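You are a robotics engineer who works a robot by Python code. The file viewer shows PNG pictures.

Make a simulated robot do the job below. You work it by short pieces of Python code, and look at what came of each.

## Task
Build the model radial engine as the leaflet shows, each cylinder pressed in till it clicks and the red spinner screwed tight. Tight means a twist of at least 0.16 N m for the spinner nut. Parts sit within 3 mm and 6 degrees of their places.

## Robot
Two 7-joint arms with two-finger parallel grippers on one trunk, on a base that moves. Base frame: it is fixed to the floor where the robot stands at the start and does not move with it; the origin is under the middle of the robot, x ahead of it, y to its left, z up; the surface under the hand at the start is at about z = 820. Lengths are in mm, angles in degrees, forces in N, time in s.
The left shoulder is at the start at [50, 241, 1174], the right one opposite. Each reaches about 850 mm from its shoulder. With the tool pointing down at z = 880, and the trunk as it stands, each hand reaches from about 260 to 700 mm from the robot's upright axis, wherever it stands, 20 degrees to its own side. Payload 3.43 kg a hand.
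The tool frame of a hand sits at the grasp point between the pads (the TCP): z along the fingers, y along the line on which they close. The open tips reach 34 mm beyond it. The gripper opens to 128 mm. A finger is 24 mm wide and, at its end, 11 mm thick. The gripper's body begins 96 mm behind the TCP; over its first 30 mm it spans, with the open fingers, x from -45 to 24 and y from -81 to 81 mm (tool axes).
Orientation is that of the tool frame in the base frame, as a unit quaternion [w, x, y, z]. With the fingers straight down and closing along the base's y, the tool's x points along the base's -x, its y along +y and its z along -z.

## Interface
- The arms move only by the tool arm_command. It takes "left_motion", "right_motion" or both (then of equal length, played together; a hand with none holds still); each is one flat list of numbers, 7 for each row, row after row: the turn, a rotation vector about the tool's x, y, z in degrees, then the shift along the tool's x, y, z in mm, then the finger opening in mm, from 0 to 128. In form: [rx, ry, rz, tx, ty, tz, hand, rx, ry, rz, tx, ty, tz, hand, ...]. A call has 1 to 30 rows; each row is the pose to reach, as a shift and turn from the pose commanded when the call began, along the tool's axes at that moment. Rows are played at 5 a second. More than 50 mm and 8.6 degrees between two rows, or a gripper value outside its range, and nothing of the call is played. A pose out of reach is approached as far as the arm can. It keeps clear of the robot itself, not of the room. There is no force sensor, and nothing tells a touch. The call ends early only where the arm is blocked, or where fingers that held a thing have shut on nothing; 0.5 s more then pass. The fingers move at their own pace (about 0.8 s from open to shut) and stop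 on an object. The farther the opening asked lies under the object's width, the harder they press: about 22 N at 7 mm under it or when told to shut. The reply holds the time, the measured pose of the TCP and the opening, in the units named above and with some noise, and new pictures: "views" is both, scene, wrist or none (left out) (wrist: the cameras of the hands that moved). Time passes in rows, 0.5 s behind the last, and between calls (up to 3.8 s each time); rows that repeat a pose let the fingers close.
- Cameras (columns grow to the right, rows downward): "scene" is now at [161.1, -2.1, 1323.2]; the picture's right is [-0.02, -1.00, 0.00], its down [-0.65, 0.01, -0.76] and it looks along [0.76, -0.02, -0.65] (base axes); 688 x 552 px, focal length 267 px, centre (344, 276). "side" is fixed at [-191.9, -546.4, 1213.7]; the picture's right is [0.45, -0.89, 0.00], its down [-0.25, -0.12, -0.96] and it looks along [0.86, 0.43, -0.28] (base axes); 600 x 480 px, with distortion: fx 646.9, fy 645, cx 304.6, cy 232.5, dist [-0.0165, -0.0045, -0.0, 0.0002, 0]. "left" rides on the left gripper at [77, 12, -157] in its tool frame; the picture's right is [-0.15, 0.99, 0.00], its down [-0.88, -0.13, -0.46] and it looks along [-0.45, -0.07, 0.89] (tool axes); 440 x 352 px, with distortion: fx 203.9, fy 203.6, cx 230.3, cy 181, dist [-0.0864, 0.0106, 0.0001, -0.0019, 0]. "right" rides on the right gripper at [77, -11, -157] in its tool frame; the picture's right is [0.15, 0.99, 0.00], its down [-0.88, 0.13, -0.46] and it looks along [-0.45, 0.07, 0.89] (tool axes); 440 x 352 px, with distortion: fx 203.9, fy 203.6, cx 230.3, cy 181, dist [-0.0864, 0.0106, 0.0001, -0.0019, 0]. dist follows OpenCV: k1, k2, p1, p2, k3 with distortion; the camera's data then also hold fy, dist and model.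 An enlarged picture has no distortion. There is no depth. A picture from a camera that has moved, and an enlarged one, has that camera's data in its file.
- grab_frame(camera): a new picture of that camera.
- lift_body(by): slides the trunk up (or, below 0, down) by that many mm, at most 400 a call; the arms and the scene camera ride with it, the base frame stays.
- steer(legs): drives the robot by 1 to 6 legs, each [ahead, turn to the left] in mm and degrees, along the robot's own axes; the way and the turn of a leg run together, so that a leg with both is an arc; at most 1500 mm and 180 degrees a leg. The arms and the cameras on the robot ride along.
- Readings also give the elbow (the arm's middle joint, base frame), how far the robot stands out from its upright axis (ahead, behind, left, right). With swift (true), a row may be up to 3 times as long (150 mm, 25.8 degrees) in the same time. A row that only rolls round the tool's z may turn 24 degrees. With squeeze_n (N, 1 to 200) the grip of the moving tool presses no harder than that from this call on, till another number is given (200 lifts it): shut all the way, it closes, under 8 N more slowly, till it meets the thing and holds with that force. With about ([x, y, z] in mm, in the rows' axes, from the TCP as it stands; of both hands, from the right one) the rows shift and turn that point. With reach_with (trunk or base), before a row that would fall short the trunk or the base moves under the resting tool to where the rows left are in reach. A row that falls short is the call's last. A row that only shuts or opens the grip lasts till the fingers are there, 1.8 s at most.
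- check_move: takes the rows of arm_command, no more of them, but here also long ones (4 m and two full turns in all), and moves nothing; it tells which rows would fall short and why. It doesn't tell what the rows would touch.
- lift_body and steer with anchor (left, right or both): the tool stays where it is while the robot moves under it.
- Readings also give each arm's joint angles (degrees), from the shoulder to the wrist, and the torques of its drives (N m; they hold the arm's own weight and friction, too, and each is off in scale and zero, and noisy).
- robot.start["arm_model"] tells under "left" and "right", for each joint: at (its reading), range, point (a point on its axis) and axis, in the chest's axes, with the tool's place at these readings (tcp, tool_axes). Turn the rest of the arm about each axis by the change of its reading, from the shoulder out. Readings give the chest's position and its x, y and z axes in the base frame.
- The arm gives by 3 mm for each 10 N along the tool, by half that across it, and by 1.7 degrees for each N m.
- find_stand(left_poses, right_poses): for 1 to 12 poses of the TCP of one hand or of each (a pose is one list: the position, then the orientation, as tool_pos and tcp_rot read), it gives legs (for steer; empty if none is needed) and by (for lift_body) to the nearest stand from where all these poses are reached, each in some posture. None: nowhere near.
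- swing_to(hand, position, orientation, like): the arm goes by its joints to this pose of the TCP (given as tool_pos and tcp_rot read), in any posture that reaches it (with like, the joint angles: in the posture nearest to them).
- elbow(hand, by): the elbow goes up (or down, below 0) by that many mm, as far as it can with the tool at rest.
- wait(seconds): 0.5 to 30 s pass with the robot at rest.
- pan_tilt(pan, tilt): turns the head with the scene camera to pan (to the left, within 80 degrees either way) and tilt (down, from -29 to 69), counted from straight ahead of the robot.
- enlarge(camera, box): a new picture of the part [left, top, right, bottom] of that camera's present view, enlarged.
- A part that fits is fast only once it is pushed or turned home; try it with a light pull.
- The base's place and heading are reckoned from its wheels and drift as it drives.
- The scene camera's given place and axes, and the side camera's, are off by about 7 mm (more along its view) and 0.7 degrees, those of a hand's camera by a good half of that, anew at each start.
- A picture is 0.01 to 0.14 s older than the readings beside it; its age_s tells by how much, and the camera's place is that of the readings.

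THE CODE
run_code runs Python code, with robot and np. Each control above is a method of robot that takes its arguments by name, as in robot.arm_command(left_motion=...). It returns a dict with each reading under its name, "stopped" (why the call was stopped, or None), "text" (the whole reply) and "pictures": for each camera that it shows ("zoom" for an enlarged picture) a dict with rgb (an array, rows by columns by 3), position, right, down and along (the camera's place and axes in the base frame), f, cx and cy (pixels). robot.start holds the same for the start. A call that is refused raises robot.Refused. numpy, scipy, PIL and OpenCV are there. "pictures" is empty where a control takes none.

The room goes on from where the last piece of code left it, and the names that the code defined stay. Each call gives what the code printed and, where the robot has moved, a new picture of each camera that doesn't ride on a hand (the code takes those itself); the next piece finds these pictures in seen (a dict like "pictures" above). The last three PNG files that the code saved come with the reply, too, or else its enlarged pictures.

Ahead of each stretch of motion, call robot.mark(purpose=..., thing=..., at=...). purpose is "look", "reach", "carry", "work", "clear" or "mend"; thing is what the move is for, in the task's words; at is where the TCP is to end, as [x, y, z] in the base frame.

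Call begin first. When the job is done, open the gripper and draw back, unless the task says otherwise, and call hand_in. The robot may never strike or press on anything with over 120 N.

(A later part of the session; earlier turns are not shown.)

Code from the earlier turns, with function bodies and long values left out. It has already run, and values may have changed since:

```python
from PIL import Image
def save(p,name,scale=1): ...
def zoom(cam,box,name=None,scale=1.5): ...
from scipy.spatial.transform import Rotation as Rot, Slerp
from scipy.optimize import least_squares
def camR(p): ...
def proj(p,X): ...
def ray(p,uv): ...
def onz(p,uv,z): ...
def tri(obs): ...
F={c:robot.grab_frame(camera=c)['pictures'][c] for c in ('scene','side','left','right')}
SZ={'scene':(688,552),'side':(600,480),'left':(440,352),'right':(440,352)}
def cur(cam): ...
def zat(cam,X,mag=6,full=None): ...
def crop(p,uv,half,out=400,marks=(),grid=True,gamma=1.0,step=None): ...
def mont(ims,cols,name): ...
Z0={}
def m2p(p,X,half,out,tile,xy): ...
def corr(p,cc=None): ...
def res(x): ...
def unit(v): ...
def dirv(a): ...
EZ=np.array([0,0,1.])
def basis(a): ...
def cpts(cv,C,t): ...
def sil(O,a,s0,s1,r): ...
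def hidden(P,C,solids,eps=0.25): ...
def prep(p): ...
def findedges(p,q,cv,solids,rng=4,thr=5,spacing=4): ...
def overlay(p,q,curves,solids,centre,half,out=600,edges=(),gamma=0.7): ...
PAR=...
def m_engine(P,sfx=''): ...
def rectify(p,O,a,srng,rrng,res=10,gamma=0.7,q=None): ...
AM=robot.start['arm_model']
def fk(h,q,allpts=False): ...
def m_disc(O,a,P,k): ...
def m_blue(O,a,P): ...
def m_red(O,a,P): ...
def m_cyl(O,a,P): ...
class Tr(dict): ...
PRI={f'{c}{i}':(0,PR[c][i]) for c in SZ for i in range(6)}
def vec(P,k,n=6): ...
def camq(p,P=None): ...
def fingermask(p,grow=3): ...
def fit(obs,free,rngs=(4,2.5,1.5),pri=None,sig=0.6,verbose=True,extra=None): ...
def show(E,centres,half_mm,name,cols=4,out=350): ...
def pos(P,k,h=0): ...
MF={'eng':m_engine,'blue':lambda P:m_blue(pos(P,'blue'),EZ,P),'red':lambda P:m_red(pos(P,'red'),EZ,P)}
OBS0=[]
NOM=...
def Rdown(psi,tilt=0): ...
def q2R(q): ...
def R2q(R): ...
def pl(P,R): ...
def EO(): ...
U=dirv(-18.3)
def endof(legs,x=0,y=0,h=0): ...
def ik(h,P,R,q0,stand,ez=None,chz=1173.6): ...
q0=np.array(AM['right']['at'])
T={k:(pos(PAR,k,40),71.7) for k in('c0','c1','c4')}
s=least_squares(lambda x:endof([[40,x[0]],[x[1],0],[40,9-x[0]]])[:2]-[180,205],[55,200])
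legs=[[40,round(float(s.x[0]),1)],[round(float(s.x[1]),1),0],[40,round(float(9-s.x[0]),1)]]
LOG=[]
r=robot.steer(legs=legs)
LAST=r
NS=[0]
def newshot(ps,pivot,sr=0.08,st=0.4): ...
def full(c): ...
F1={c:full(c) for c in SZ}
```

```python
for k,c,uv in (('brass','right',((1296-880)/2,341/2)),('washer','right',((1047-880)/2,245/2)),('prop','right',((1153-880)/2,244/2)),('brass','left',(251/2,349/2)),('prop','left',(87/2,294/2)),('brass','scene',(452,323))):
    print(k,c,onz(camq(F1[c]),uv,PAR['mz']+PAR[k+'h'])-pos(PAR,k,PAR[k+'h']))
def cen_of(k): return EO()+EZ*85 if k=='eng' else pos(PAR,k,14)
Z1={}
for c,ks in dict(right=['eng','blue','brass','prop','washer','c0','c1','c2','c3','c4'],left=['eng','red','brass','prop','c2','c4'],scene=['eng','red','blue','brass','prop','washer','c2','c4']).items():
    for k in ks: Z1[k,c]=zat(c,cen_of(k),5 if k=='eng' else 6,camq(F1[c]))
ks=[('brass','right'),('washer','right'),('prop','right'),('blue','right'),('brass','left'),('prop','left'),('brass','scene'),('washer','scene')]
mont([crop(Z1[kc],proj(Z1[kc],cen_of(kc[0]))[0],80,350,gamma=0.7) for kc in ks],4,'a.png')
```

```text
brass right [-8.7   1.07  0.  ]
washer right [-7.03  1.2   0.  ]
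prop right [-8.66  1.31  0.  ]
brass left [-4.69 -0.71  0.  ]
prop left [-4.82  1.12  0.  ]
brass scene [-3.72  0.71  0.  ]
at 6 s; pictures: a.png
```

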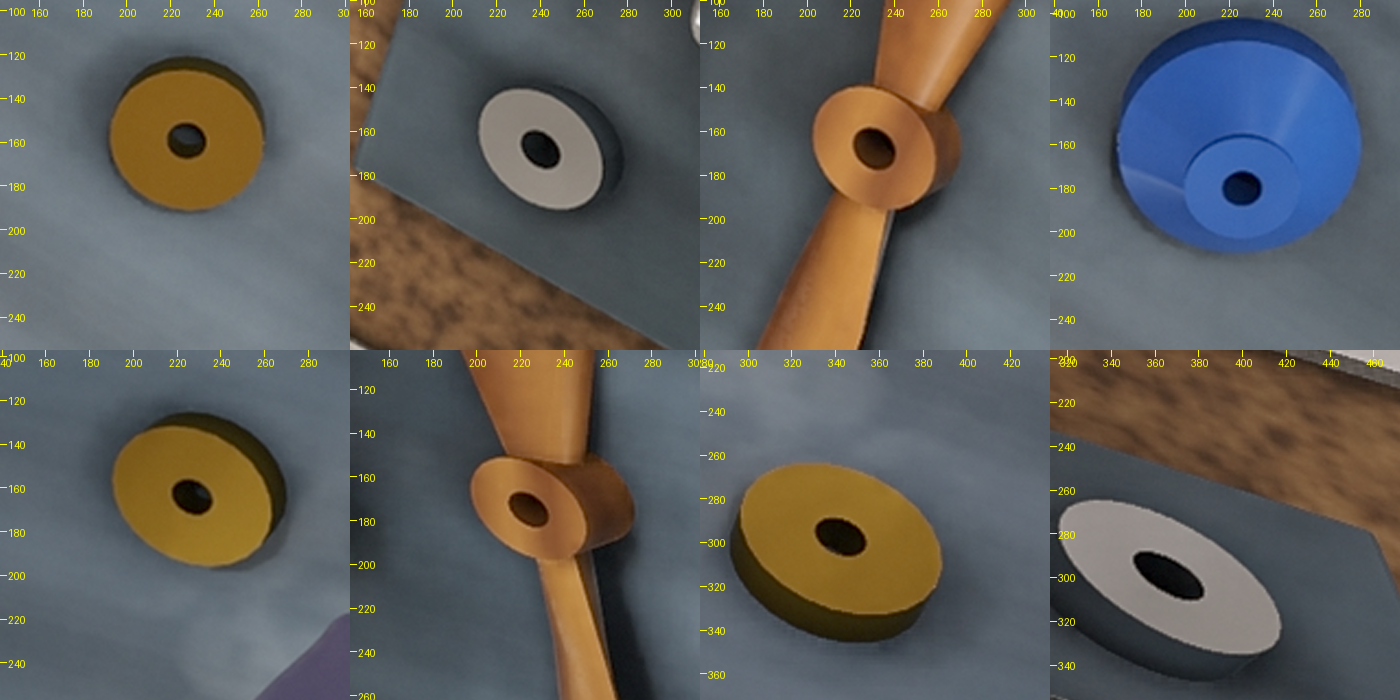

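```python
xy=[(186.5,141),(540.5,149),(874.5,149),(1242,188),(192,497),(528.5,509),(840.5,537),(1168,576)]
D=[]
for kc,w in zip(ks,xy):
    k=kc[0]; uv=m2p(Z1[kc],cen_of(k),80,350,0,w); D.append(onz(camq(Z1[kc]),uv,PAR['mz']+PAR[k+'h'])-pos(PAR,k,PAR[k+'h'])); print(kc,D[-1])
d=np.mean(D,0)
OBJ=['e','brass','prop','washer','blue','red','c0','c1','c2','c3','c4']
for k in OBJ: PAR[k+'x']+=d[0];PAR[k+'y']+=d[1]
PAR['old3']+=d[0];PAR['old4']+=d[1]
for k in PRI:
    if k.startswith('sh_'): PRI[k]=(0,0.03 if int(k[-1])<3 else 0.2)
for c in ('left','right'): newshot([p for (k,cc),p in Z1.items() if cc==c],LAST[c+'_tool_pos'],.03,.2)
newshot([p for (k,cc),p in Z1.items() if cc=='scene'],F1['scene']['position'],.03,.2)
OBS1=[(p,MF[k]) for (k,c),p in Z1.items()]
E,sd=fit(OBS0+OBS1,[k for k in PAR if k not in NOM],(5,3,2,1.5))
print({k:round(PAR[k],2) for k in PAR if k.startswith('sh_')})
show(E[len(OBS0):],[cen_of(k) for k,c in Z1],48,'a.png',6,280)
```

```text
('brass', 'right') [-6.44  0.77  0.  ]
('washer', 'right') [-6.21  1.14  0.  ]
('prop', 'right') [-6.16  1.15  0.  ]
('blue', 'right') [-6.75  0.74  0.  ]
('brass', 'left') [-3.33 -1.56  0.  ]
('prop', 'left') [-3.53 -2.21 -0.  ]
('brass', 'scene') [-5.6   0.02  0.  ]
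('washer', 'scene') [-5.35 -0.13  0.  ]
ex=604.60(1.13) ey=-3.70(1.06) mz=828.90(1.85) ea=161.74(0.15) sockri=8.24(0.04) shr=3.95(0.03) holer=4.32(0.03) plugr=3.47(0.02) heads=-12.86(0.04) cols=18.95(0.06) spigr=7.80(0.05) colr=12.28(0.06) brassx=761.38(1.15) brassy=21.20(1.18) propx=679.15(1.20) propy=-191.51(1.11) washerx=720.30(1.36) washery=-336.33(1.15) bluex=792.40(1.20) bluey=123.40(1.22) redx=674.90(1.34) redy=259.85(1.11) scene0=-0.72(0.03) scene1=0.17(0.11) scene2=-0.95(0.09) scene3=1.66(1.13) scene4=2.72(1.45) scene5=1.53(1.76) side0=0.09(0.02) side1=-0.00(0.13) side2=0.18(0.04) side3=0.86(1.77) side4=1.79(1.75) side5=-1.04(1.35) left0=0.16(0.04) left1=0.16(0.07) left2=-0.03(0.13) left3=-2.86(1.07) left4=0.92(1.32) left5=-4.29(1.91) right0=0.09(0.04) right1=-0.40(0.07) right2=0.16(0.13) right3=3.46(1.07) right4=1.00(1.16) right5=3.05(1.85) c0x=438.36(1.20) c0y=-189.70(1.08) c0a=71.76(0.18) c1x=479.95(1.26) c1y=-261.38(1.06) c1a=71.68(0.19) c2x=555.93(1.23) c2y=-228.59(1.05) c2a=71.82(0.18) c3x=597.61(1.31) c3y=-300.32(1.07) c3a=71.71(0.21) c4x=673.64(1.27) c4y=-267.53(1.11) c4a=71.79(0.20) old0=-0.00(0.02) old1=0.00(0.02) old2=0.03(0.03) old3=-5.24(0.67) old4=-0.09(0.62) old5=0.21(0.22)
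[(265, 0.02), (223, 0.03), (230, 0.23), (135, 0.23), (120, 0.02), (27, 0.03), (52, 0.24), (70, 0.25), (56, 0.23), (76, 0.22), (56, 0.24), (48, 0.22), (49, 0.01), (66, 0.23), (46, 0.23), (43, 0.01), (50, 0.25), (80, 0.03), (45, 0.01), (59, 0.21), (75, 0.15), (39, 0.23), (43, 0.25), (52, 0.22), (83, 0.08), (45, 0.19), (51, 0.18), (58, 0.21), (66, 0.17), (42, 0.22), (53, 0.3), (52, 0.24), (78, 0.21), (35, 0.06), (51, 0.24), (47, 0.25), (52, 0.22), (45, 0.22), (218, 0.19), (158, 0.24), (65, 0.24), (57, 0.23), (56, 0.22), (57, 0.1), (49, 0.15), (47, 0.25), (42, 0.08), (48, 0.24), (233, 0.18), (63, 0.06), (66, 0.02), (50, 0.2), (49, 0.23), (42, 0.09), (299, 0.1), (53, 0.27), (176, 0.23), (79, 0.22), (81, 0.02), (86, 0.22), (71, 0.19), (65, 0.18)]
{'sh_0_0': np.float64(-0.04), 'sh_0_1': np.float64(-0.04), 'sh_0_2': np.float64(0.01), 'sh_0_3': np.float64(0.23), 'sh_0_4': np.float64(-0.3), 'sh_0_5': np.float64(0.28), 'sh_1_0': np.float64(0.02), 'sh_1_1': np.float64(0.04), 'sh_1_2': np.float64(0.01), 'sh_1_3': np.float64(-0.15), 'sh_1_4': np.float64(0.23), 'sh_1_5': np.float64(-0.21), 'sh_2_0': np.float64(-0.0), 'sh_2_1': np.float64(0.01), 'sh_2_2': np.float64(0.0), 'sh_2_3': np.float64(-0.09), 'sh_2_4': np.float64(0.07), 'sh_2_5': np.float64(0.03), 'sh_3_0': np.float64(0.03), 'sh_3_1': np.float64(0.05), 'sh_3_2': np.float64(-0.01), 'sh_3_3': np.float64(-0.28), 'sh_3_4': np.float64(0.24), 'sh_3_5': np.float64(-0.26), 'sh_4_0': np.float64(-0.02), 'sh_4_1': np.float64(-0.04), 'sh_4_2': np.float64(-0.02), 'sh_4_3': np.float64(0.18), 'sh_4_4': np.float64(-0.18), 'sh_4_5': np.float64(0.2), 'sh_5_0': np.float64(0.0), 'sh_5_1': np.float64(-0.01), 'sh_5_2': np.float64(-0.0), 'sh_5_3': np.float64(0.09), 'sh_5_4': np.float64(-0.06), 'sh_5_5': np.float64(-0.04)}
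at 6 s; pictures: a.png
```

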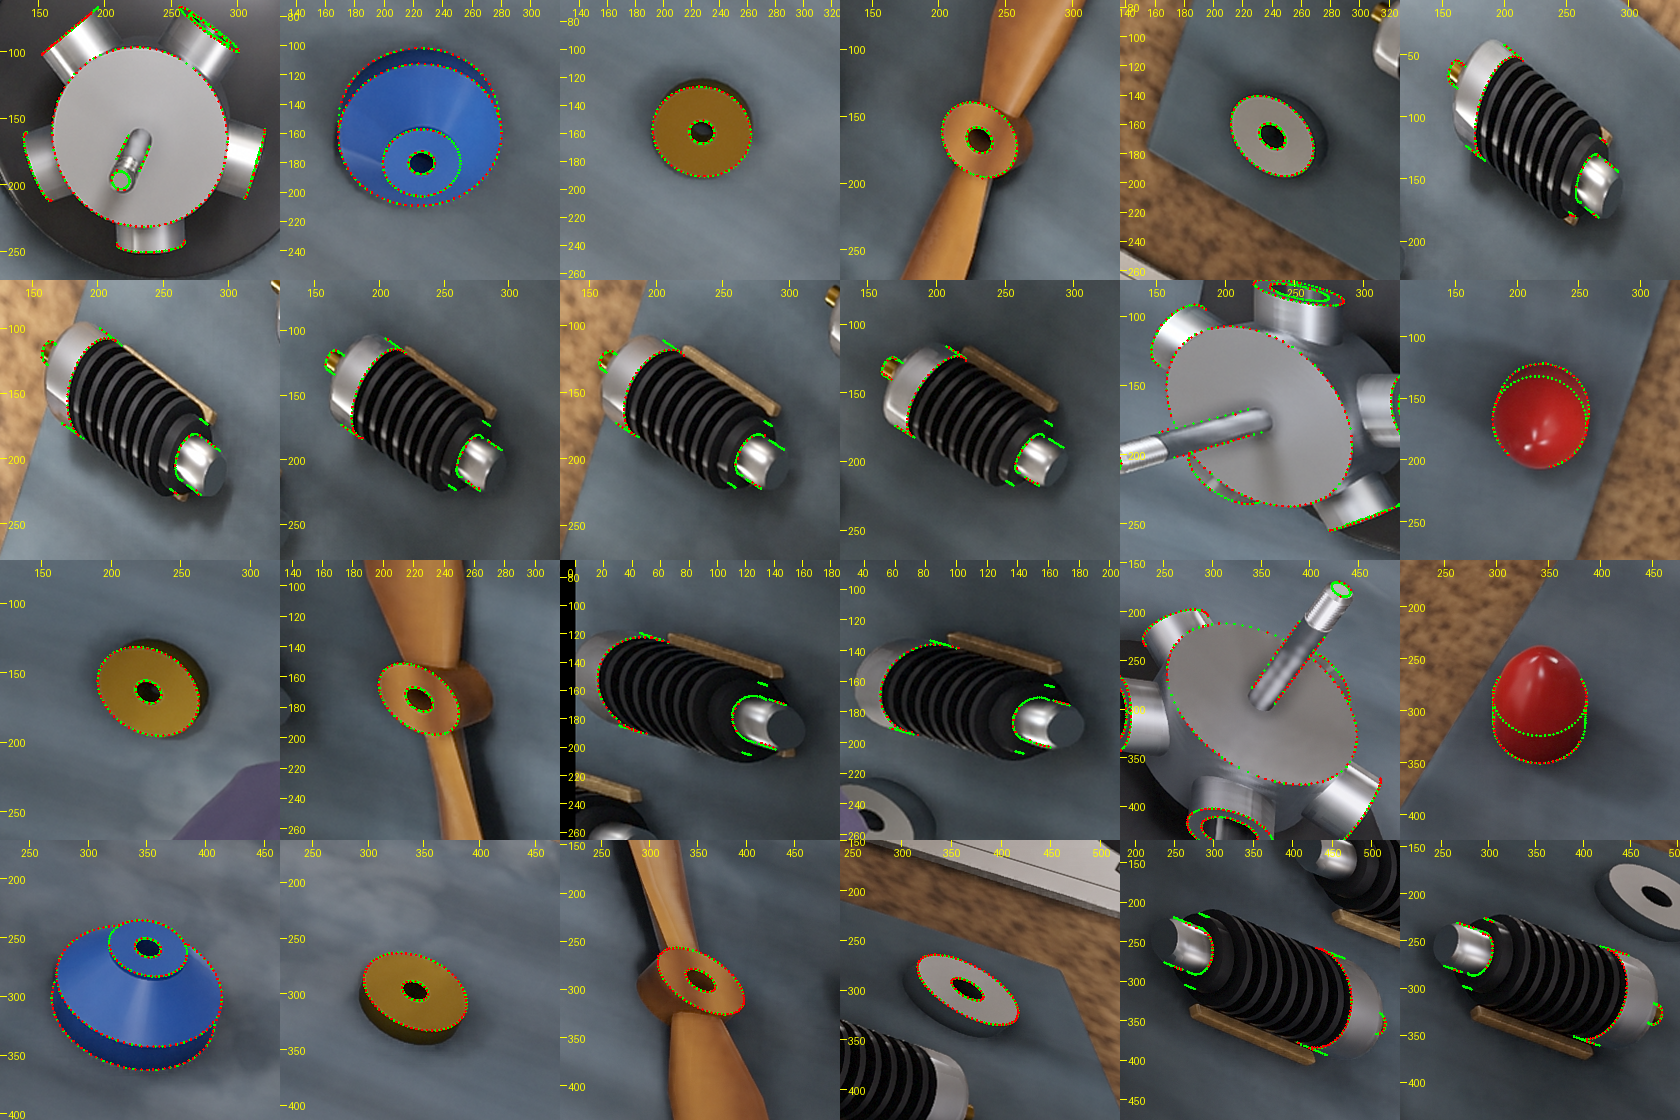

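```python
for FF,rd in ((F,robot.start),(F1,LAST)):
    A=np.array(rd['chest axes'])
    print([A@(FF[c]['position']-rd['chest position']) for c in('left','right','scene')],[A@(np.array(rd[c+'_tool_pos'])-rd['chest position']) for c in('left','right')],[fk(c,rd[c+'_joint angles'])[0] for c in('left','right')])
    print([np.degrees(Rot.from_matrix(A@camR(FF[c]).T).as_rotvec()) for c in('left','right','scene')])
for k in PRI:
    if k.startswith('sh_'): PRI[k]=(0,0.06 if int(k[-1])<3 else 0.9)
E,sd=fit(OBS0+OBS1,[k for k in PAR if k not in NOM],(2,1.5))
for i in range(6): print(vec(PAR,f'sh_{i}_'))
```

```text
[array([362.1,  54.5, 155.8]), array([ 301.8, -239.2,  202.1]), array([161.5,  -2.6, 149.6])] [array([439.8,  42.4,   0. ]), array([ 379.1, -226.5,   42.1])] [array([438.5 ,  42.49,  -0.83]), array([ 378.4 , -225.66,   43.08])]
[array([119.26, 103.04,  24.75]), array([104.55, 120.92,  29.3 ]), array([-96.71,  98.91, -45.92])]
[array([362.85,  54.08, 156.38]), array([ 302.06, -238.  ,  200.84]), array([161.27,  -2.05, 149.1 ])] [array([438.63,  42.14,  -1.62]), array([ 378.44, -225.04,   43.73])] [array([439.06,  42.46,  -1.04]), array([ 378.67, -225.44,   43.36])]
[array([119.23, 102.99,  24.83]), array([104.6 , 120.99,  29.2 ]), array([-96.72,  98.91, -45.92])]
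ex=604.61(1.16) ey=-3.56(1.09) mz=828.90(1.87) ea=161.75(0.15) sockri=8.24(0.04) shr=3.96(0.03) holer=4.32(0.03) plugr=3.47(0.02) heads=-12.87(0.04) cols=18.96(0.06) spigr=7.88(0.04) colr=12.28(0.06) brassx=761.39(1.17) brassy=21.39(1.21) propx=679.20(1.22) propy=-191.35(1.14) washerx=720.38(1.38) washery=-336.14(1.18) bluex=792.42(1.23) bluey=123.61(1.25) redx=674.81(1.38) redy=260.00(1.14) scene0=-0.71(0.05) scene1=0.16(0.12) scene2=-0.95(0.10) scene3=1.52(1.29) scene4=2.59(1.56) scene5=1.42(1.87) side0=0.09(0.02) side1=-0.00(0.14) side2=0.18(0.04) side3=0.72(1.85) side4=1.63(1.78) side5=-0.91(1.48) left0=0.18(0.06) left1=0.17(0.08) left2=-0.04(0.13) left3=-2.60(1.19) left4=0.98(1.40) left5=-4.30(1.99) right0=0.07(0.06) right1=-0.37(0.08) right2=0.17(0.13) right3=3.23(1.19) right4=0.85(1.27) right5=2.94(1.93) c0x=438.40(1.22) c0y=-189.61(1.12) c0a=71.79(0.18) c1x=480.03(1.28) c1y=-261.28(1.10) c1a=71.64(0.19) c2x=556.03(1.25) c2y=-228.48(1.09) c2a=71.69(0.18) c3x=597.67(1.33) c3y=-300.15(1.10) c3a=71.74(0.21) c4x=673.71(1.29) c4y=-267.35(1.14) c4a=71.80(0.20) old0=0.00(0.02) old1=0.00(0.02) old2=0.05(0.05) old3=-5.26(0.97) old4=-0.11(0.97) old5=0.04(0.28)
[(265, 0.01), (221, 0.03), (230, 0.22), (133, 0.02), (120, 0.01), (27, 0.01), (52, 0.26), (70, 0.25), (56, 0.23), (76, 0.24), (56, 0.02), (48, 0.02), (49, 0.0), (66, 0.24), (46, 0.22), (43, 0.01), (50, 0.24), (80, 0.01), (45, 0.01), (59, 0.23), (75, 0.09), (41, 0.22), (42, 0.24), (52, 0.22), (83, 0.04), (42, 0.16), (51, 0.21), (60, 0.22), (67, 0.2), (44, 0.16), (53, 0.27), (51, 0.24), (78, 0.23), (36, 0.19), (52, 0.24), (47, 0.23), (52, 0.24), (44, 0.2), (222, 0.2), (158, 0.24), (65, 0.24), (56, 0.01), (56, 0.24), (58, 0.15), (50, 0.12), (46, 0.23), (42, 0.09), (48, 0.21), (234, 0.03), (63, 0.23), (66, 0.02), (50, 0.24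), (45, 0.19), (42, 0.08), (299, 0.07), (53, 0.26), (176, 0.02), (79, 0.02), (81, 0.02), (86, 0.22), (73, 0.17), (64, 0.19)]
[ 0.   -0.03  0.01  0.27 -0.67  0.77]
[-0.    0.02 -0.   -0.16  0.62 -0.42]
[-0.01  0.01 -0.   -0.11  0.1   0.06]
[ 0.    0.04 -0.01 -0.33  0.23 -0.51]
[-0.01 -0.02 -0.01  0.28 -0.06  0.35]
[-0.   -0.    0.01  0.07 -0.17 -0.17]
at 6 s; pictures: none, as the robot has not moved
```

```python
CMD={'right':dict(P=np.array([584.5,35.0,1217.2]),R=Rdown(189.0),psi=189.0,g=128.),'left':dict(P=np.array([602.2,308.6,1172.9]),R=Rdown(189.07),psi=189.07,g=128.)}
def rounded(pts,rad):
    pts=[np.asarray(p,float) for p in pts]; out=[pts[0]]
    for i in range(1,len(pts)-1):
        a,b,c=pts[i-1:i+2]; la=np.linalg.norm(b-a);lc=np.linalg.norm(c-b); rr=rad[i-1] if np.ndim(rad) else rad
        p0=b+(a-b)/la*min(rr,la*(0.5 if i>1 else 0.8)); p2=b+(c-b)/lc*min(rr,lc*(0.5 if i<len(pts)-2 else 0.8))
        for t in np.linspace(0,1,20): out.append((1-t)**2*p0+2*t*(1-t)*b+t*t*p2)
    out.append(pts[-1]); out=np.array(out); s=np.r_[0,np.cumsum(np.linalg.norm(np.diff(out,axis=0),axis=1)+1e-9)]
    u=np.linspace(0,s[-1],401); return np.stack([np.interp(u,s,out[:,i]) for i in range(3)],1)
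def ramp(u,a,b,soft=0.15):
    x=np.linspace(0,1,401); w=np.clip(np.minimum(x,1-x)/soft,0,1); c=np.cumsum(w); c=(c-c[0])/(c[-1]-c[0])
    return np.interp(np.clip((u-a)/(b-a),0,1),x,c)
def plan(h,pts,psi=None,g=None,rad=40,turn=(0,1),gs=(0,1),v=42,w=8.2,acc=14,R1=None,start=None):
    c=start or CMD[h]; Pp=rounded([c['P']]+list(pts),rad); u=np.linspace(0,1,401)
    psi=c['psi'] if psi is None else psi; g=c['g'] if g is None else g
    f=ramp(u,*turn); Rz=Rot.from_euler('z',((psi-c['psi'])*f)[:,None],degrees=True)
    rest=np.zeros(3) if R1 is None else Rot.from_matrix((Rz[-1].as_matrix()@c['R']).T@R1).as_rotvec()
    ang=np.hypot(psi-c['psi'],np.degrees(np.linalg.norm(rest)))
    cost=np.maximum(np.linalg.norm(np.diff(Pp,axis=0),axis=1)/v,np.diff(f)*ang/w)+1e-9; S=np.r_[0,np.cumsum(cost)]
    a=acc/v; ta=min(1/a,np.sqrt(S[-1]/a)); vm=a*ta; Tt=S[-1]/vm+ta; n=max(int(np.ceil(Tt)),1); t=np.arange(1,n+1)/n*Tt
    st=np.where(t<ta,.5*a*t*t,np.where(t<Tt-ta,.5*a*ta*ta+vm*(t-ta),S[-1]-.5*a*(Tt-t)**2)); ut=np.interp(st,S,u); ut[-1]=1
    out=[]
    for x in ut:
        ff=np.interp(x,u,f)
        out.append(dict(P=np.array([np.interp(x,u,Pp[:,i]) for i in range(3)]),psi=c['psi']+(psi-c['psi'])*ff,R=Rot.from_euler('z',(psi-c['psi'])*ff,degrees=True).as_matrix()@c['R']@Rot.from_rotvec(rest*ff).as_matrix(),g=c['g']+(g-c['g'])*np.clip((x-gs[0])/(gs[1]-gs[0]),0,1)))
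    return out
def rows(h,path):
    c=CMD[h]; o=[]
    for p in path: o+=list(np.degrees(Rot.from_matrix(c['R'].T@p['R']).as_rotvec()))+list(c['R'].T@(p['P']-c['P']))+[p['g']]
    return [round(float(x),3) for x in o]
def check(h,path): return robot.check_move(**{h+'_motion':rows(h,path)})['text']
def fkpose(h,r):
    A=np.array(r['chest axes']); p,R=fk(h,r[h+'_joint angles']); return A.T@p+r['chest position'],A.T@R
def brief(h,r):
    c=CMD[h]; print(f"t={r['t']} stop={r['stopped']} cmd={c['P']} psi={c['psi']:.1f} err={np.array(r[h+'_tool_pos'])-c['P']} fkerr={fkpose(h,r)[0]-c['P']} roterr={np.degrees(Rot.from_matrix(q2R(r[h+'_tcp_rot'])@c['R'].T).as_rotvec())} open={r[h+'_opening']}\n  q={r[h+'_joint angles']} tq={r[h+'_joint torques']} chest={r['chest position']}")
def play(h,path,purpose=None,thing=None,quiet=False,**kw):
    global LAST
    assert len(path)<=30,len(path)
    if purpose: robot.mark(purpose=purpose,thing=thing,at=[round(float(x),1) for x in path[-1]['P']])
    r=robot.arm_command(**{h+'_motion':rows(h,path)},**kw); CMD[h]=dict(path[-1]); LAST=r; r['cmd']={k:dict(v) for k,v in CMD.items()}; LOG.append(r)
    if not quiet: brief(h,r)
    if r['stopped']: print(r['text']); raise RuntimeError('stopped')
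    return r
P=pos(PAR,'c2',82)
path=plan('right',[P+[0,0,90],P],psi=71.7,g=52,rad=90,turn=(0,0.9),gs=(0,0.6))
print(len(path),check('right',path))
```

```text
20 every row is in reach
at 6 s; pictures: scene, side
```

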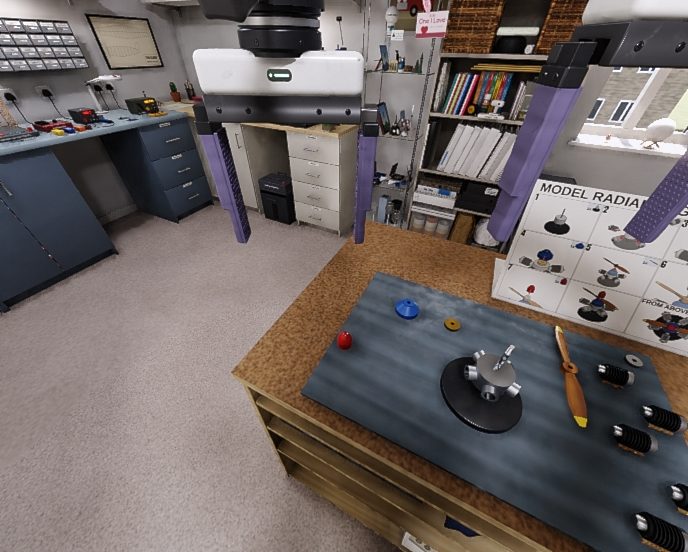

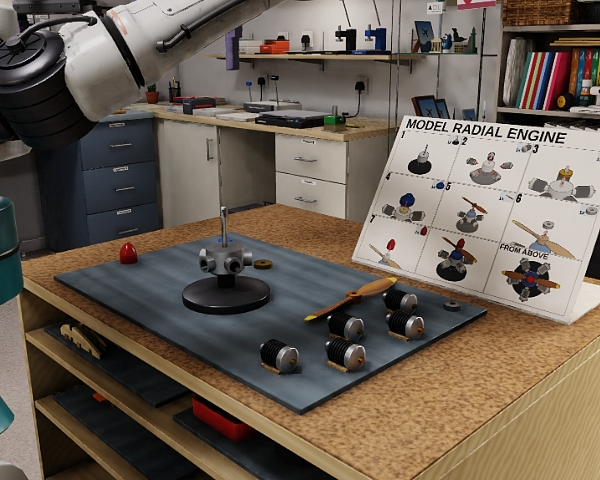

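```python
r=play('right',path,'reach','cylinder')
F2={c:full(c) for c in SZ}
save(F2['right'],'a.png',2)
P=CMD['right']['P']
Z2={('f',c):zat(c,P-[0,0,40],5,camq(F2[c])) for c in('side','scene','left')}
Z2['f','side']['stand']='old'
mont([Image.fromarray(Z2['f',c]['rgb']).resize((750,600)) for c in('side','scene','left')],2,'b.png')
```

```text
t=10.8 stop=None cmd=[ 556.03 -228.48  910.9 ] psi=71.7 err=[-2.13 -0.52  1.1 ] fkerr=[-2.71 -0.97  0.56] roterr=[0.05 0.32 0.07] open=51.9
  q=[121.1, 102.1, -121.6, 116.9, -95.9, 92.0, -46.3] tq=[3.25, -5.17, 5.95, 0.09, -0.05, 0.01, -0.02] chest=[175.3, 198.3, 1173.8]
at 11 s; pictures: scene, side, a.png, b.png
```

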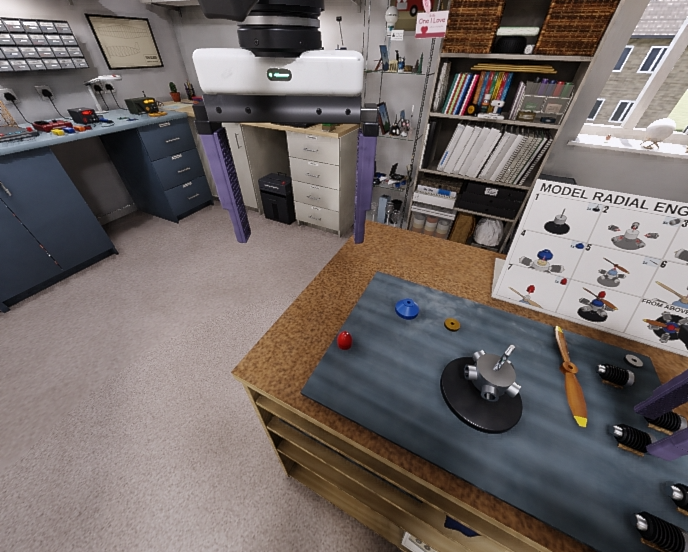

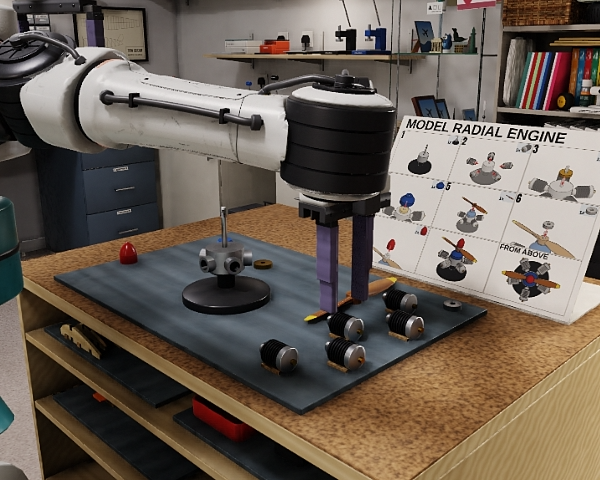

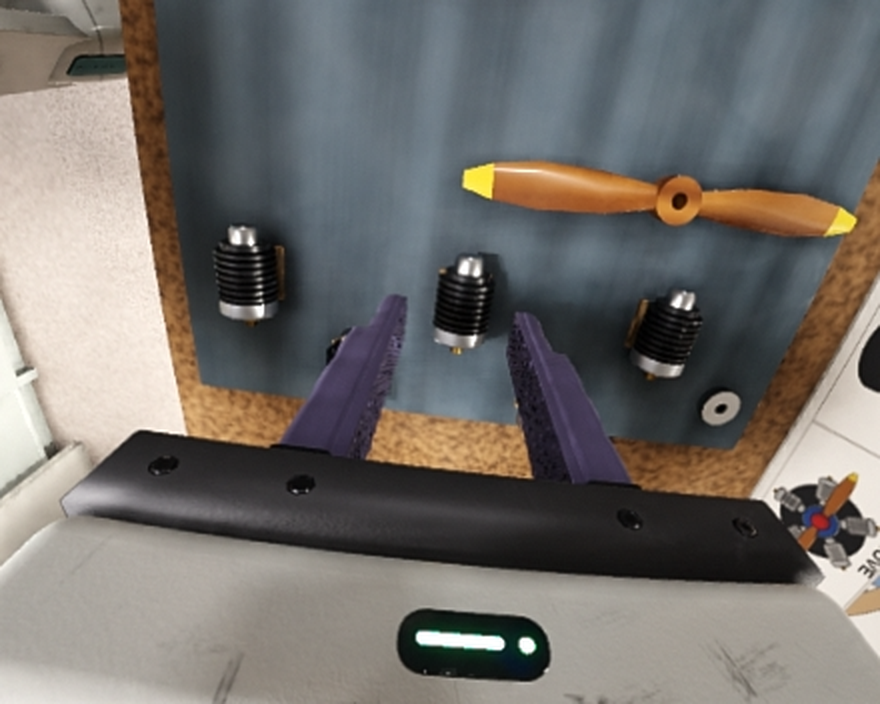

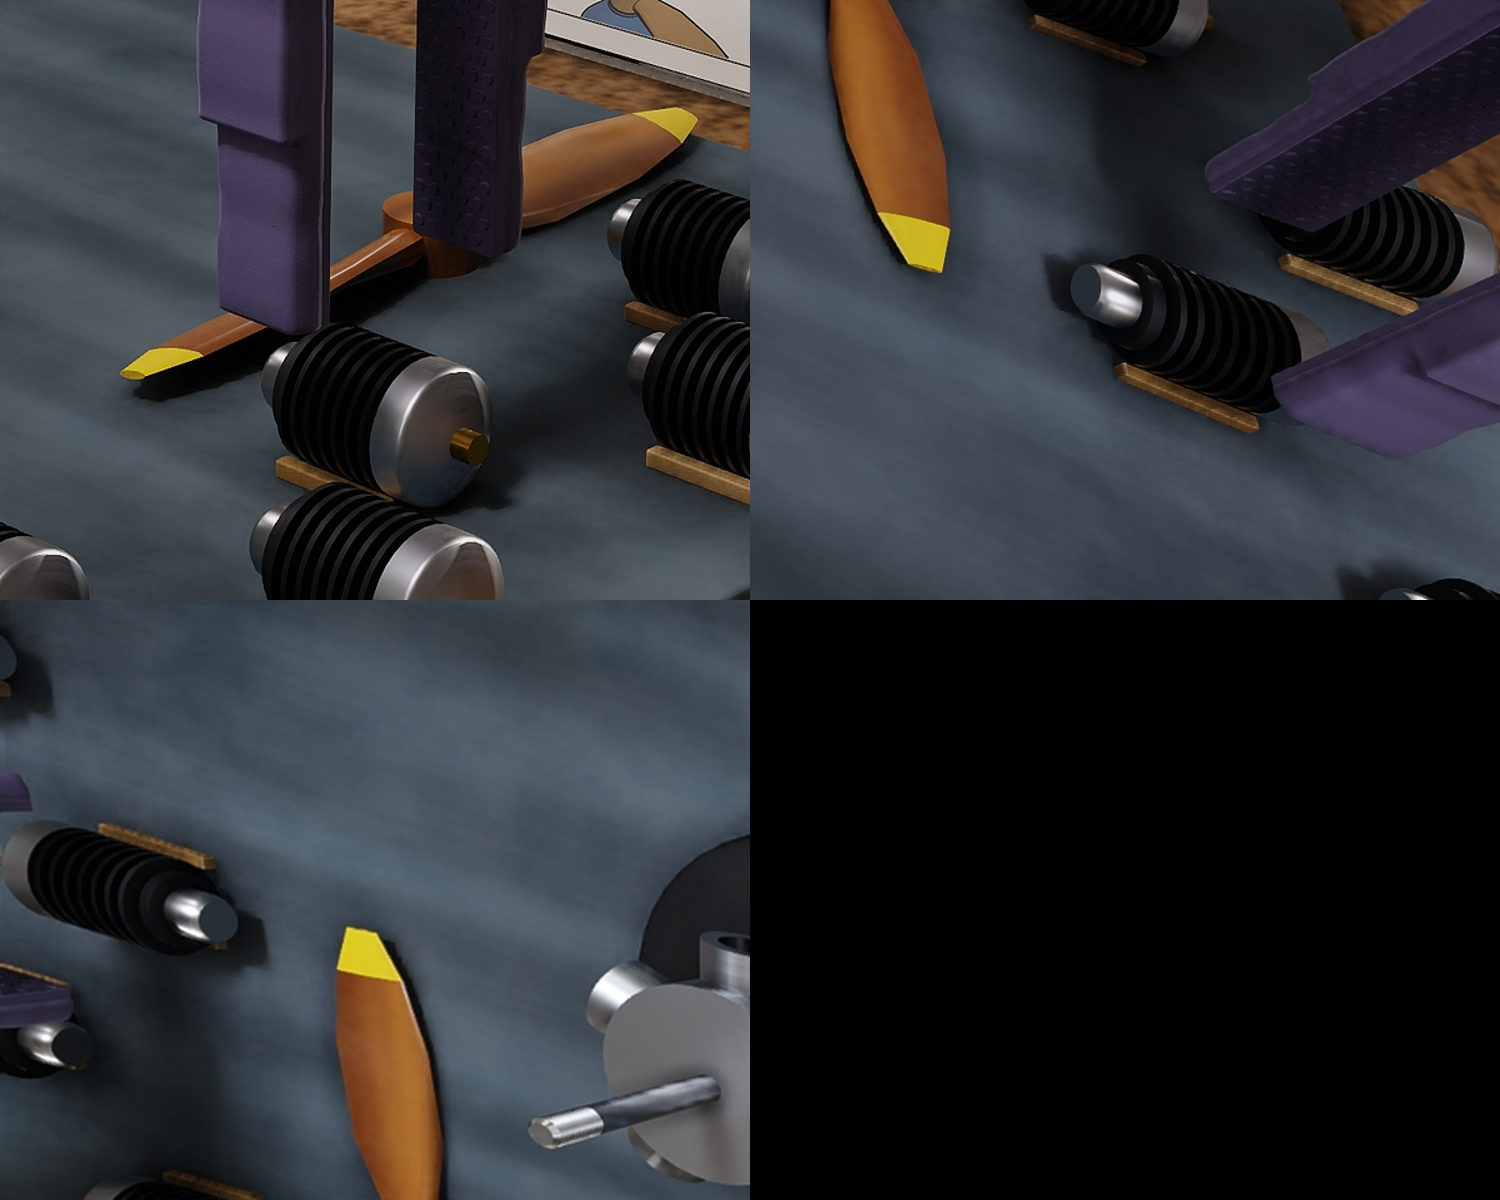

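```python
for k in ('c0','c2','c4','prop','washer'): Z2[k,'right']=zat('right',cen_of(k),4,camq(F2['right']))
ps=[Z2[k,'right'] for k in ('c0','c2','c4','prop','washer')]
Z2['f','right']=zat('right',P-[0,0,30],4,camq(F2['right']))
sh2=newshot(ps+[Z2['f','right'],F2['right']],P,.06,.6)
for k in PRI:
    if k.startswith('sh_'): PRI[k]=(0,0.06 if int(k[-1])<3 else 0.6)
OBS2=[(Z2[k,'right'],MF[k]) for k in ('c0','c2','c4','prop','washer')]
def sk(s): return [f'{s}{i}' for i in range(6)]
E,sd=fit(OBS2,sk(sh2),(12,8,4,2),pri={k:(0,3 if int(k[-1])>2 else .3) for k in sk(sh2)}); print(vec(PAR,sh2))
E,sd=fit(OBS0+OBS1+OBS2,[k for k in PAR if k not in NOM],(2,1.5)); print(vec(PAR,sh2))
show(E[-5:],[cen_of(k) for k in ('c0','c2','c4','prop','washer')],36,'a.png',3,400)
# nominal camera mount, averaged over readings
MOUNT={'right':[],'left':[]}
def addmount(h,p,r):
    for Pt,Rt in ((np.array(r[h+'_tool_pos']),q2R(r[h+'_tcp_rot'])),fkpose(h,r)):
        MOUNT[h].append((Rt.T@(p['position']-Pt),Rt.T@camR(p).T))
for FF,rd in ((F,robot.start),(F1,LOG[0]),(F2,LOG[1])):
    for h in MOUNT: addmount(h,FF[h],rd)
def mount(h): return np.mean([m[0] for m in MOUNT[h]],0),Rot.from_matrix([m[1] for m in MOUNT[h]]).mean().as_matrix()
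MT={h:mount(h) for h in MOUNT}; print(MT)
MT['right']=(np.array([77,-11.5,-157.]),MT['right'][1]); MT['left']=(np.array([77,11.6,-157.]),MT['left'][1])
def toolpose(p,P=None):
    P=PAR if P is None else P
    t,Rm=MT[p['cam']]; Uu,_,Vt=np.linalg.svd(camR(p)); R=(Uu@Vt).T@Rm.T; X=p['position']-R@t
    if 'shot' in p:
        s=vec(P,p['shot']); Rs=Rot.from_rotvec(np.radians(s[:3])).as_matrix(); X=p['pivot']+Rs@(X-p['pivot'])+s[3:]; R=Rs@R
    return X,R
X,R=toolpose(F2['right']); print(X,np.degrees(Rot.from_matrix(R@CMD['right']['R'].T).as_rotvec()))
def fingers(X,R,g):
    cv=[]
    for s in(-1,1):
        c=[X+R@np.array([x,s*g/2,z]) for x,z in((-12,0),(-12,34),(12,34),(12,0))]; cv+=[('l',c[i],c[i+1]) for i in range(3)]
    return cv
mont([overlay(Z2['f',c],camq(Z2['f',c]),fingers(X,R,52),[],X-[0,0,30],170,600) for c in('side','scene','right')],3,'b.png')
```

```text
[(67, 0.2), (68, 0.18), (59, 0.03), (92, 0.03), (67, 0.01)]
[ 0.02 -0.2   0.08 -0.49  1.07  0.7 ]
ex=604.41(0.48) ey=-4.26(0.51) mz=828.80(1.81) ea=161.73(0.15) sockri=8.24(0.04) shr=3.96(0.03) holer=4.32(0.03) plugr=3.47(0.02) heads=-12.87(0.04) cols=18.99(0.05) spigr=7.91(0.04) colr=12.31(0.05) brassx=761.18(0.52) brassy=20.67(0.78) propx=678.89(0.53) propy=-192.06(0.63) washerx=719.99(0.78) washery=-336.82(0.71) bluex=792.27(0.68) bluey=122.88(0.85) redx=674.73(0.95) redy=259.34(0.63) scene0=-0.72(0.05) scene1=0.17(0.11) scene2=-0.94(0.10) scene3=2.16(0.69) scene4=2.71(1.46) scene5=1.28(1.48) side0=0.10(0.02) side1=-0.00(0.14) side2=0.19(0.04) side3=1.07(1.43) side4=1.93(1.75) side5=-1.26(0.84) left0=0.19(0.05) left1=0.17(0.08) left2=-0.02(0.13) left3=-3.33(0.66) left4=0.99(1.20) left5=-4.40(1.77) right0=0.09(0.05) right1=-0.32(0.08) right2=0.18(0.13) right3=2.42(0.51) right4=0.77(0.91) right5=2.61(1.66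) c0x=438.11(0.52) c0y=-190.26(0.47) c0a=71.77(0.17) c1x=479.72(0.63) c1y=-261.94(0.46) c1a=71.61(0.19) c2x=555.74(0.57) c2y=-229.17(0.47) c2a=71.63(0.17) c3x=597.32(0.70) c3y=-300.83(0.52) c3a=71.74(0.21) c4x=673.38(0.64) c4y=-268.06(0.62) c4a=71.75(0.18) old0=-0.00(0.02) old1=-0.00(0.02) old2=0.04(0.05) old3=-5.24(0.78) old4=-0.22(0.78) old5=0.02(0.26)
[(265, 0.01), (221, 0.02), (233, 0.22), (135, 0.03), (120, 0.02), (25, 0.01), (52, 0.25), (69, 0.25), (56, 0.23), (76, 0.24), (56, 0.23), (48, 0.24), (50, 0.01), (66, 0.24), (46, 0.23), (43, 0.01), (50, 0.24), (80, 0.03), (45, 0.02), (60, 0.23), (75, 0.19), (41, 0.19), (42, 0.25), (51, 0.21), (82, 0.06), (42, 0.14), (51, 0.22), (60, 0.25), (65, 0.19), (43, 0.21), (54, 0.27), (51, 0.23), (78, 0.23), (36, 0.19), (51, 0.24), (47, 0.22), (52, 0.24), (44, 0.24), (223, 0.22), (158, 0.24), (65, 0.24), (56, 0.02), (56, 0.02), (59, 0.16), (50, 0.07), (44, 0.26), (41, 0.01), (47, 0.08), (234, 0.03), (64, 0.21), (66, 0.01), (50, 0.23), (45, 0.06), (43, 0.1), (300, 0.14), (53, 0.27), (176, 0.02), (79, 0.02), (81, 0.01), (86, 0.21), (77, 0.24), (64, 0.19), (64, 0.14), (68, 0.17), (58, 0.01), (92, 0.2), (67, 0.02)]
[-0.01 -0.05  0.04 -0.04  0.06  0.4 ]
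{'right': (array([  77.03,  -12.23, -158.03]), array([[ 0.15, -0.88, -0.45],
       [ 0.99,  0.13,  0.07],
       [ 0.  , -0.46,  0.89]])), 'left': (array([  76.31,   11.94, -157.29]), array([[-0.15, -0.88, -0.45],
       [ 0.99, -0.13, -0.07],
       [ 0.  , -0.46,  0.89]]))}
[ 553.51 -228.77  912.47] [0.06 0.25 0.08]
at 11 s; pictures: a.png, b.png
```

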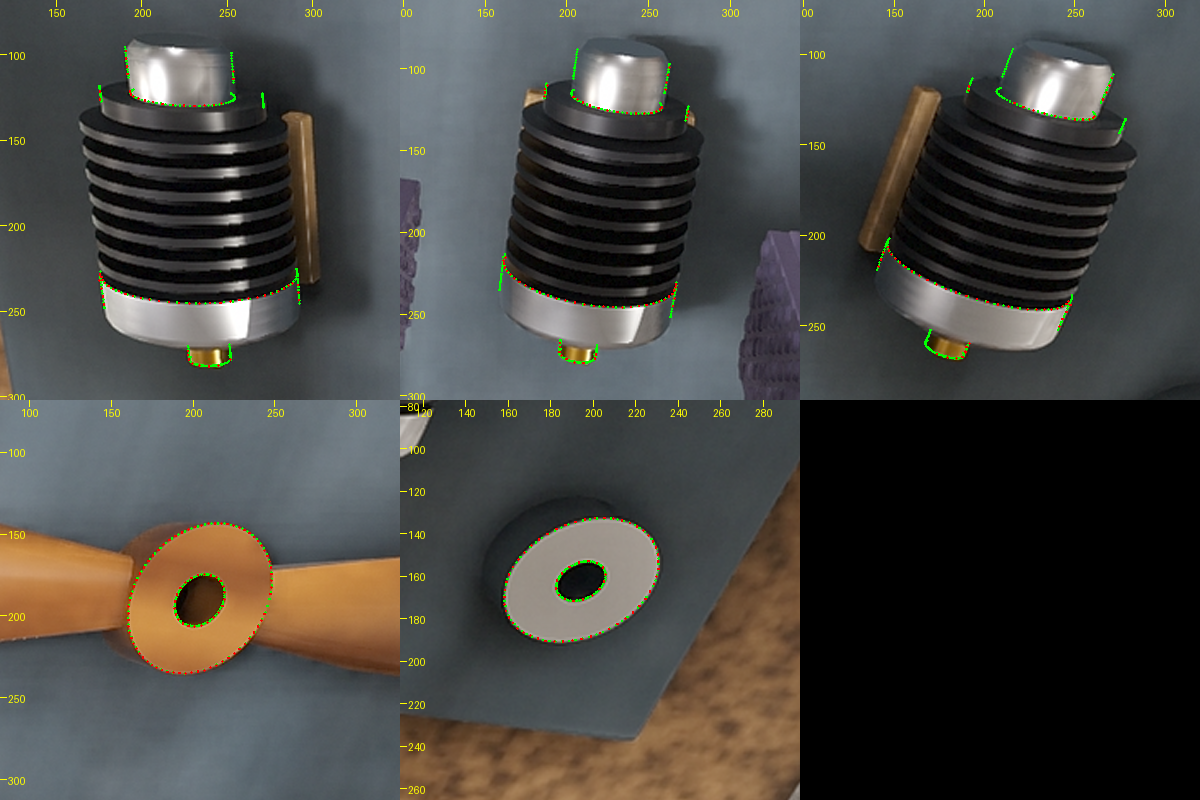

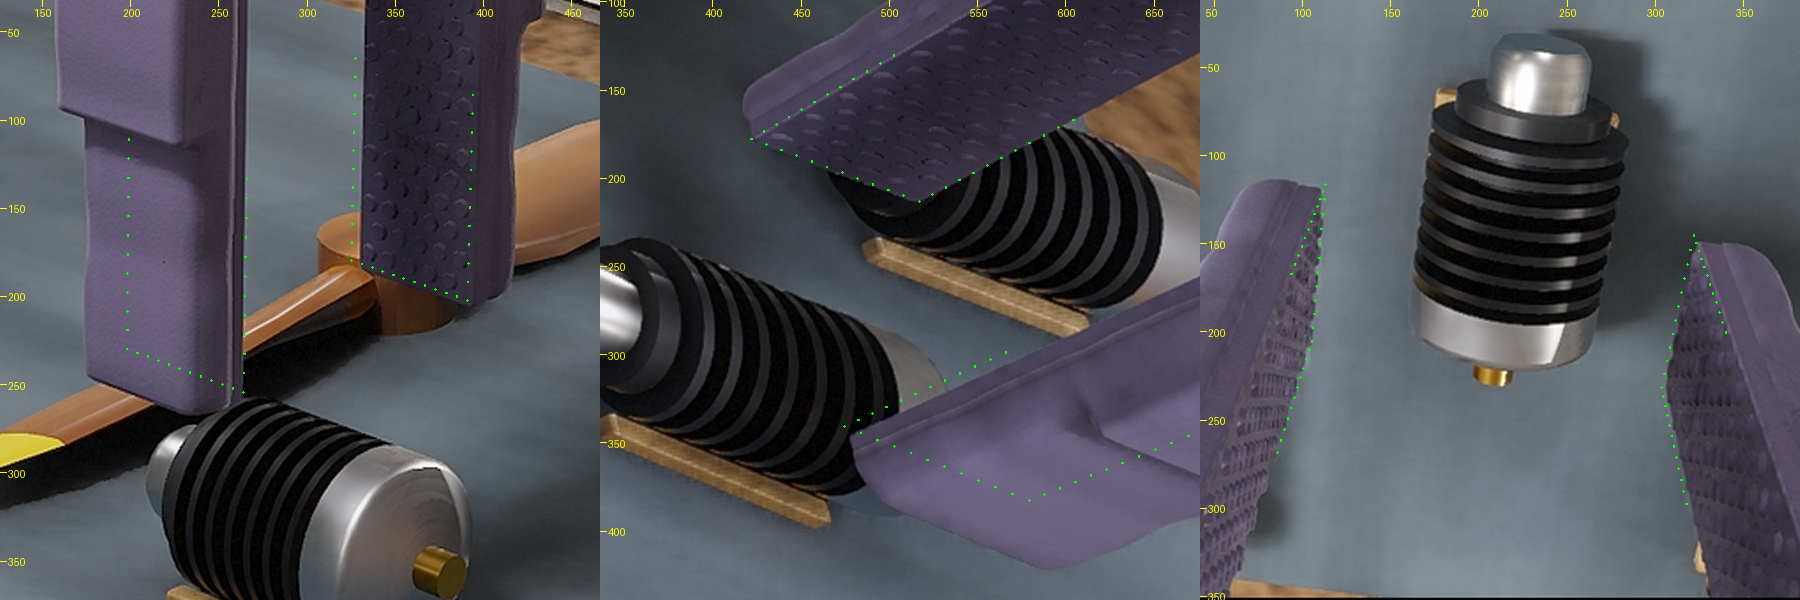

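```python
PAR.update(fw=11.6,fg=0.5)
def m_fing(P,p,g,sel):
    X,R=toolpose(p,P); cv=[]
    for s in(-1,1):
        c=[X+R@np.array([x*P['fw'],s*(g/2+P['fg']),z]) for x,z in((-1,0),(-1,34),(1,34),(1,0))]; cv+=[('l',c[i]*.9+c[i+1]*.1,c[i+1]*.9+c[i]*.1) for i in range(3)]
    return [cv[i] for i in sel],[]
OBSF=[(Z2['f',c],lambda P,s=s:m_fing(P,F2['right'],52,s)) for c,s in(('side',(0,4,5)),('scene',(2,3,4)),('right',(0,1,3,4)))]
newshot([Z2['f','scene']],F2['scene']['position'],.06,.6); Z2['f','scene']['mask']=np.zeros(Z2['f','scene']['rgb'].shape[:2],bool)
OBSF.append((Z2['f','scene'],lambda P:(lambda m:([m[0][i] for i in(2,7,8,9,10)],m[1]))(MF['c2'](P))))
CAL=OBS0+OBS1+OBS2+OBSF
E,sd=fit(CAL,[k for k in PAR if k not in NOM],(3,2,1.5))
X,R=toolpose(F2['right']); print(X,np.degrees(Rot.from_matrix(R@CMD['right']['R'].T).as_rotvec()))
def rebase(h,X,R):
    c=CMD[h]; d=np.degrees(Rot.from_matrix(R@c['R'].T).as_rotvec()); c.update(P=np.array(X),R=np.array(R),psi=c['psi']+d[2])
rebase('right',X,R)
def grip(path,g,n=1): return path+[{**path[-1],'g':g} for _ in range(n)]
path=grip(plan('right',[pos(PAR,'c2',41.5)],psi=71.7,R1=Rdown(71.7),v=20,acc=8),0)
print(len(path),path[-1]['P'])
assert abs(PAR['mz']-829)<1.5
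r=play('right',path,'reach','cylinder')
F3=full('right'); save(F3,'a.png',2)
save(zat('side',cen_of('c2'),6,camq(F2['side'])),'b.png',1.5)
```

```text
ex=603.98(0.39) ey=-4.06(0.38) mz=829.76(0.41) ea=161.85(0.09) sockri=8.24(0.04) shr=3.96(0.03) holer=4.32(0.03) plugr=3.47(0.02) heads=-12.87(0.04) cols=18.98(0.05) spigr=7.89(0.03) colr=12.31(0.05) brassx=760.67(0.42) brassy=21.22(0.45) propx=678.85(0.41) propy=-191.68(0.41) washerx=720.27(0.50) washery=-336.33(0.45) bluex=791.53(0.47) bluey=123.50(0.47) redx=673.70(0.56) redy=259.68(0.42) scene0=-0.73(0.05) scene1=0.06(0.06) scene2=-1.03(0.06) scene3=2.55(0.61) scene4=2.53(0.61) scene5=0.00(0.60) side0=0.09(0.02) side1=-0.13(0.07) side2=0.15(0.03) side3=2.33(0.95) side4=1.11(0.56) side5=-1.79(0.61) left0=0.20(0.05) left1=0.22(0.06) left2=-0.13(0.07) left3=-3.37(0.61) left4=0.51(0.70) left5=-5.71(0.63) right0=0.10(0.05) right1=-0.24(0.05) right2=0.06(0.06) right3=2.11(0.18) right4=0.77(0.20) right5=1.52(0.20) c0x=438.09(0.41) c0y=-190.43(0.42) c0a=71.90(0.11) c1x=479.85(0.45) c1y=-262.02(0.41) c1a=71.75(0.14) c2x=555.80(0.42) c2y=-229.06(0.39) c2a=71.76(0.11) c3x=597.54(0.47) c3y=-300.63(0.41) c3a=71.89(0.17) c4x=673.52(0.45) c4y=-267.69(0.42) c4a=71.87(0.13) old0=-0.00(0.02) old1=-0.00(0.02) old2=0.04(0.05) old3=-4.68(0.53) old4=-0.60(0.57) old5=0.03(0.26) fw=11.38(0.08) fg=0.37(0.06)
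[(267, 0.02), (222, 0.06), (231, 0.23), (135, 0.17), (119, 0.02), (28, 0.03), (51, 0.25), (69, 0.25), (56, 0.22), (76, 0.24), (56, 0.24), (48, 0.25), (49, 0.01), (66, 0.24), (46, 0.22), (43, 0.02), (50, 0.25), (80, 0.02), (45, 0.02), (59, 0.22), (75, 0.21), (41, 0.19), (42, 0.26), (52, 0.22), (83, 0.05), (42, 0.14), (51, 0.21), (60, 0.24), (67, 0.18), (43, 0.23), (54, 0.28), (51, 0.21), (78, 0.21), (36, 0.2), (51, 0.23), (47, 0.23), (53, 0.24), (44, 0.22), (224, 0.23), (158, 0.02), (65, 0.25), (57, 0.02), (56, 0.02), (58, 0.17), (50, 0.1), (45, 0.24), (41, 0.02), (47, 0.15), (235, 0.05), (64, 0.21), (66, 0.02), (50, 0.22), (46, 0.12), (42, 0.11), (300, 0.11), (53, 0.26), (176, 0.02), (79, 0.02), (81, 0.01), (86, 0.24), (76, 0.26), (64, 0.25), (64, 0.19), (70, 0.15), (58, 0.02), (92, 0.21), (67, 0.02), (51, 0.05), (49, 0.04), (48, 0.41), (22, 0.28)]
[ 553.49 -229.22  912.43] [0.06 0.24 0.07]
6 [ 555.8  -229.06  871.26]
t=13.3 stop=None cmd=[ 555.8  -229.06  871.26] psi=71.7 err=[ 2.1   0.86 -2.26] fkerr=[ 1.17  0.74 -2.03] roterr=[ 0.25  0.04 -0.18] open=30.5
  q=[114.0, 99.8, -124.3, 114.8, -97.7, 82.1, -45.8] tq=[3.69, -4.18, 5.68, -0.34, -0.69, -0.64, -0.04] chest=[175.0, 198.5, 1174.2]
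at 13 s; pictures: scene, side, a.png, b.png
```

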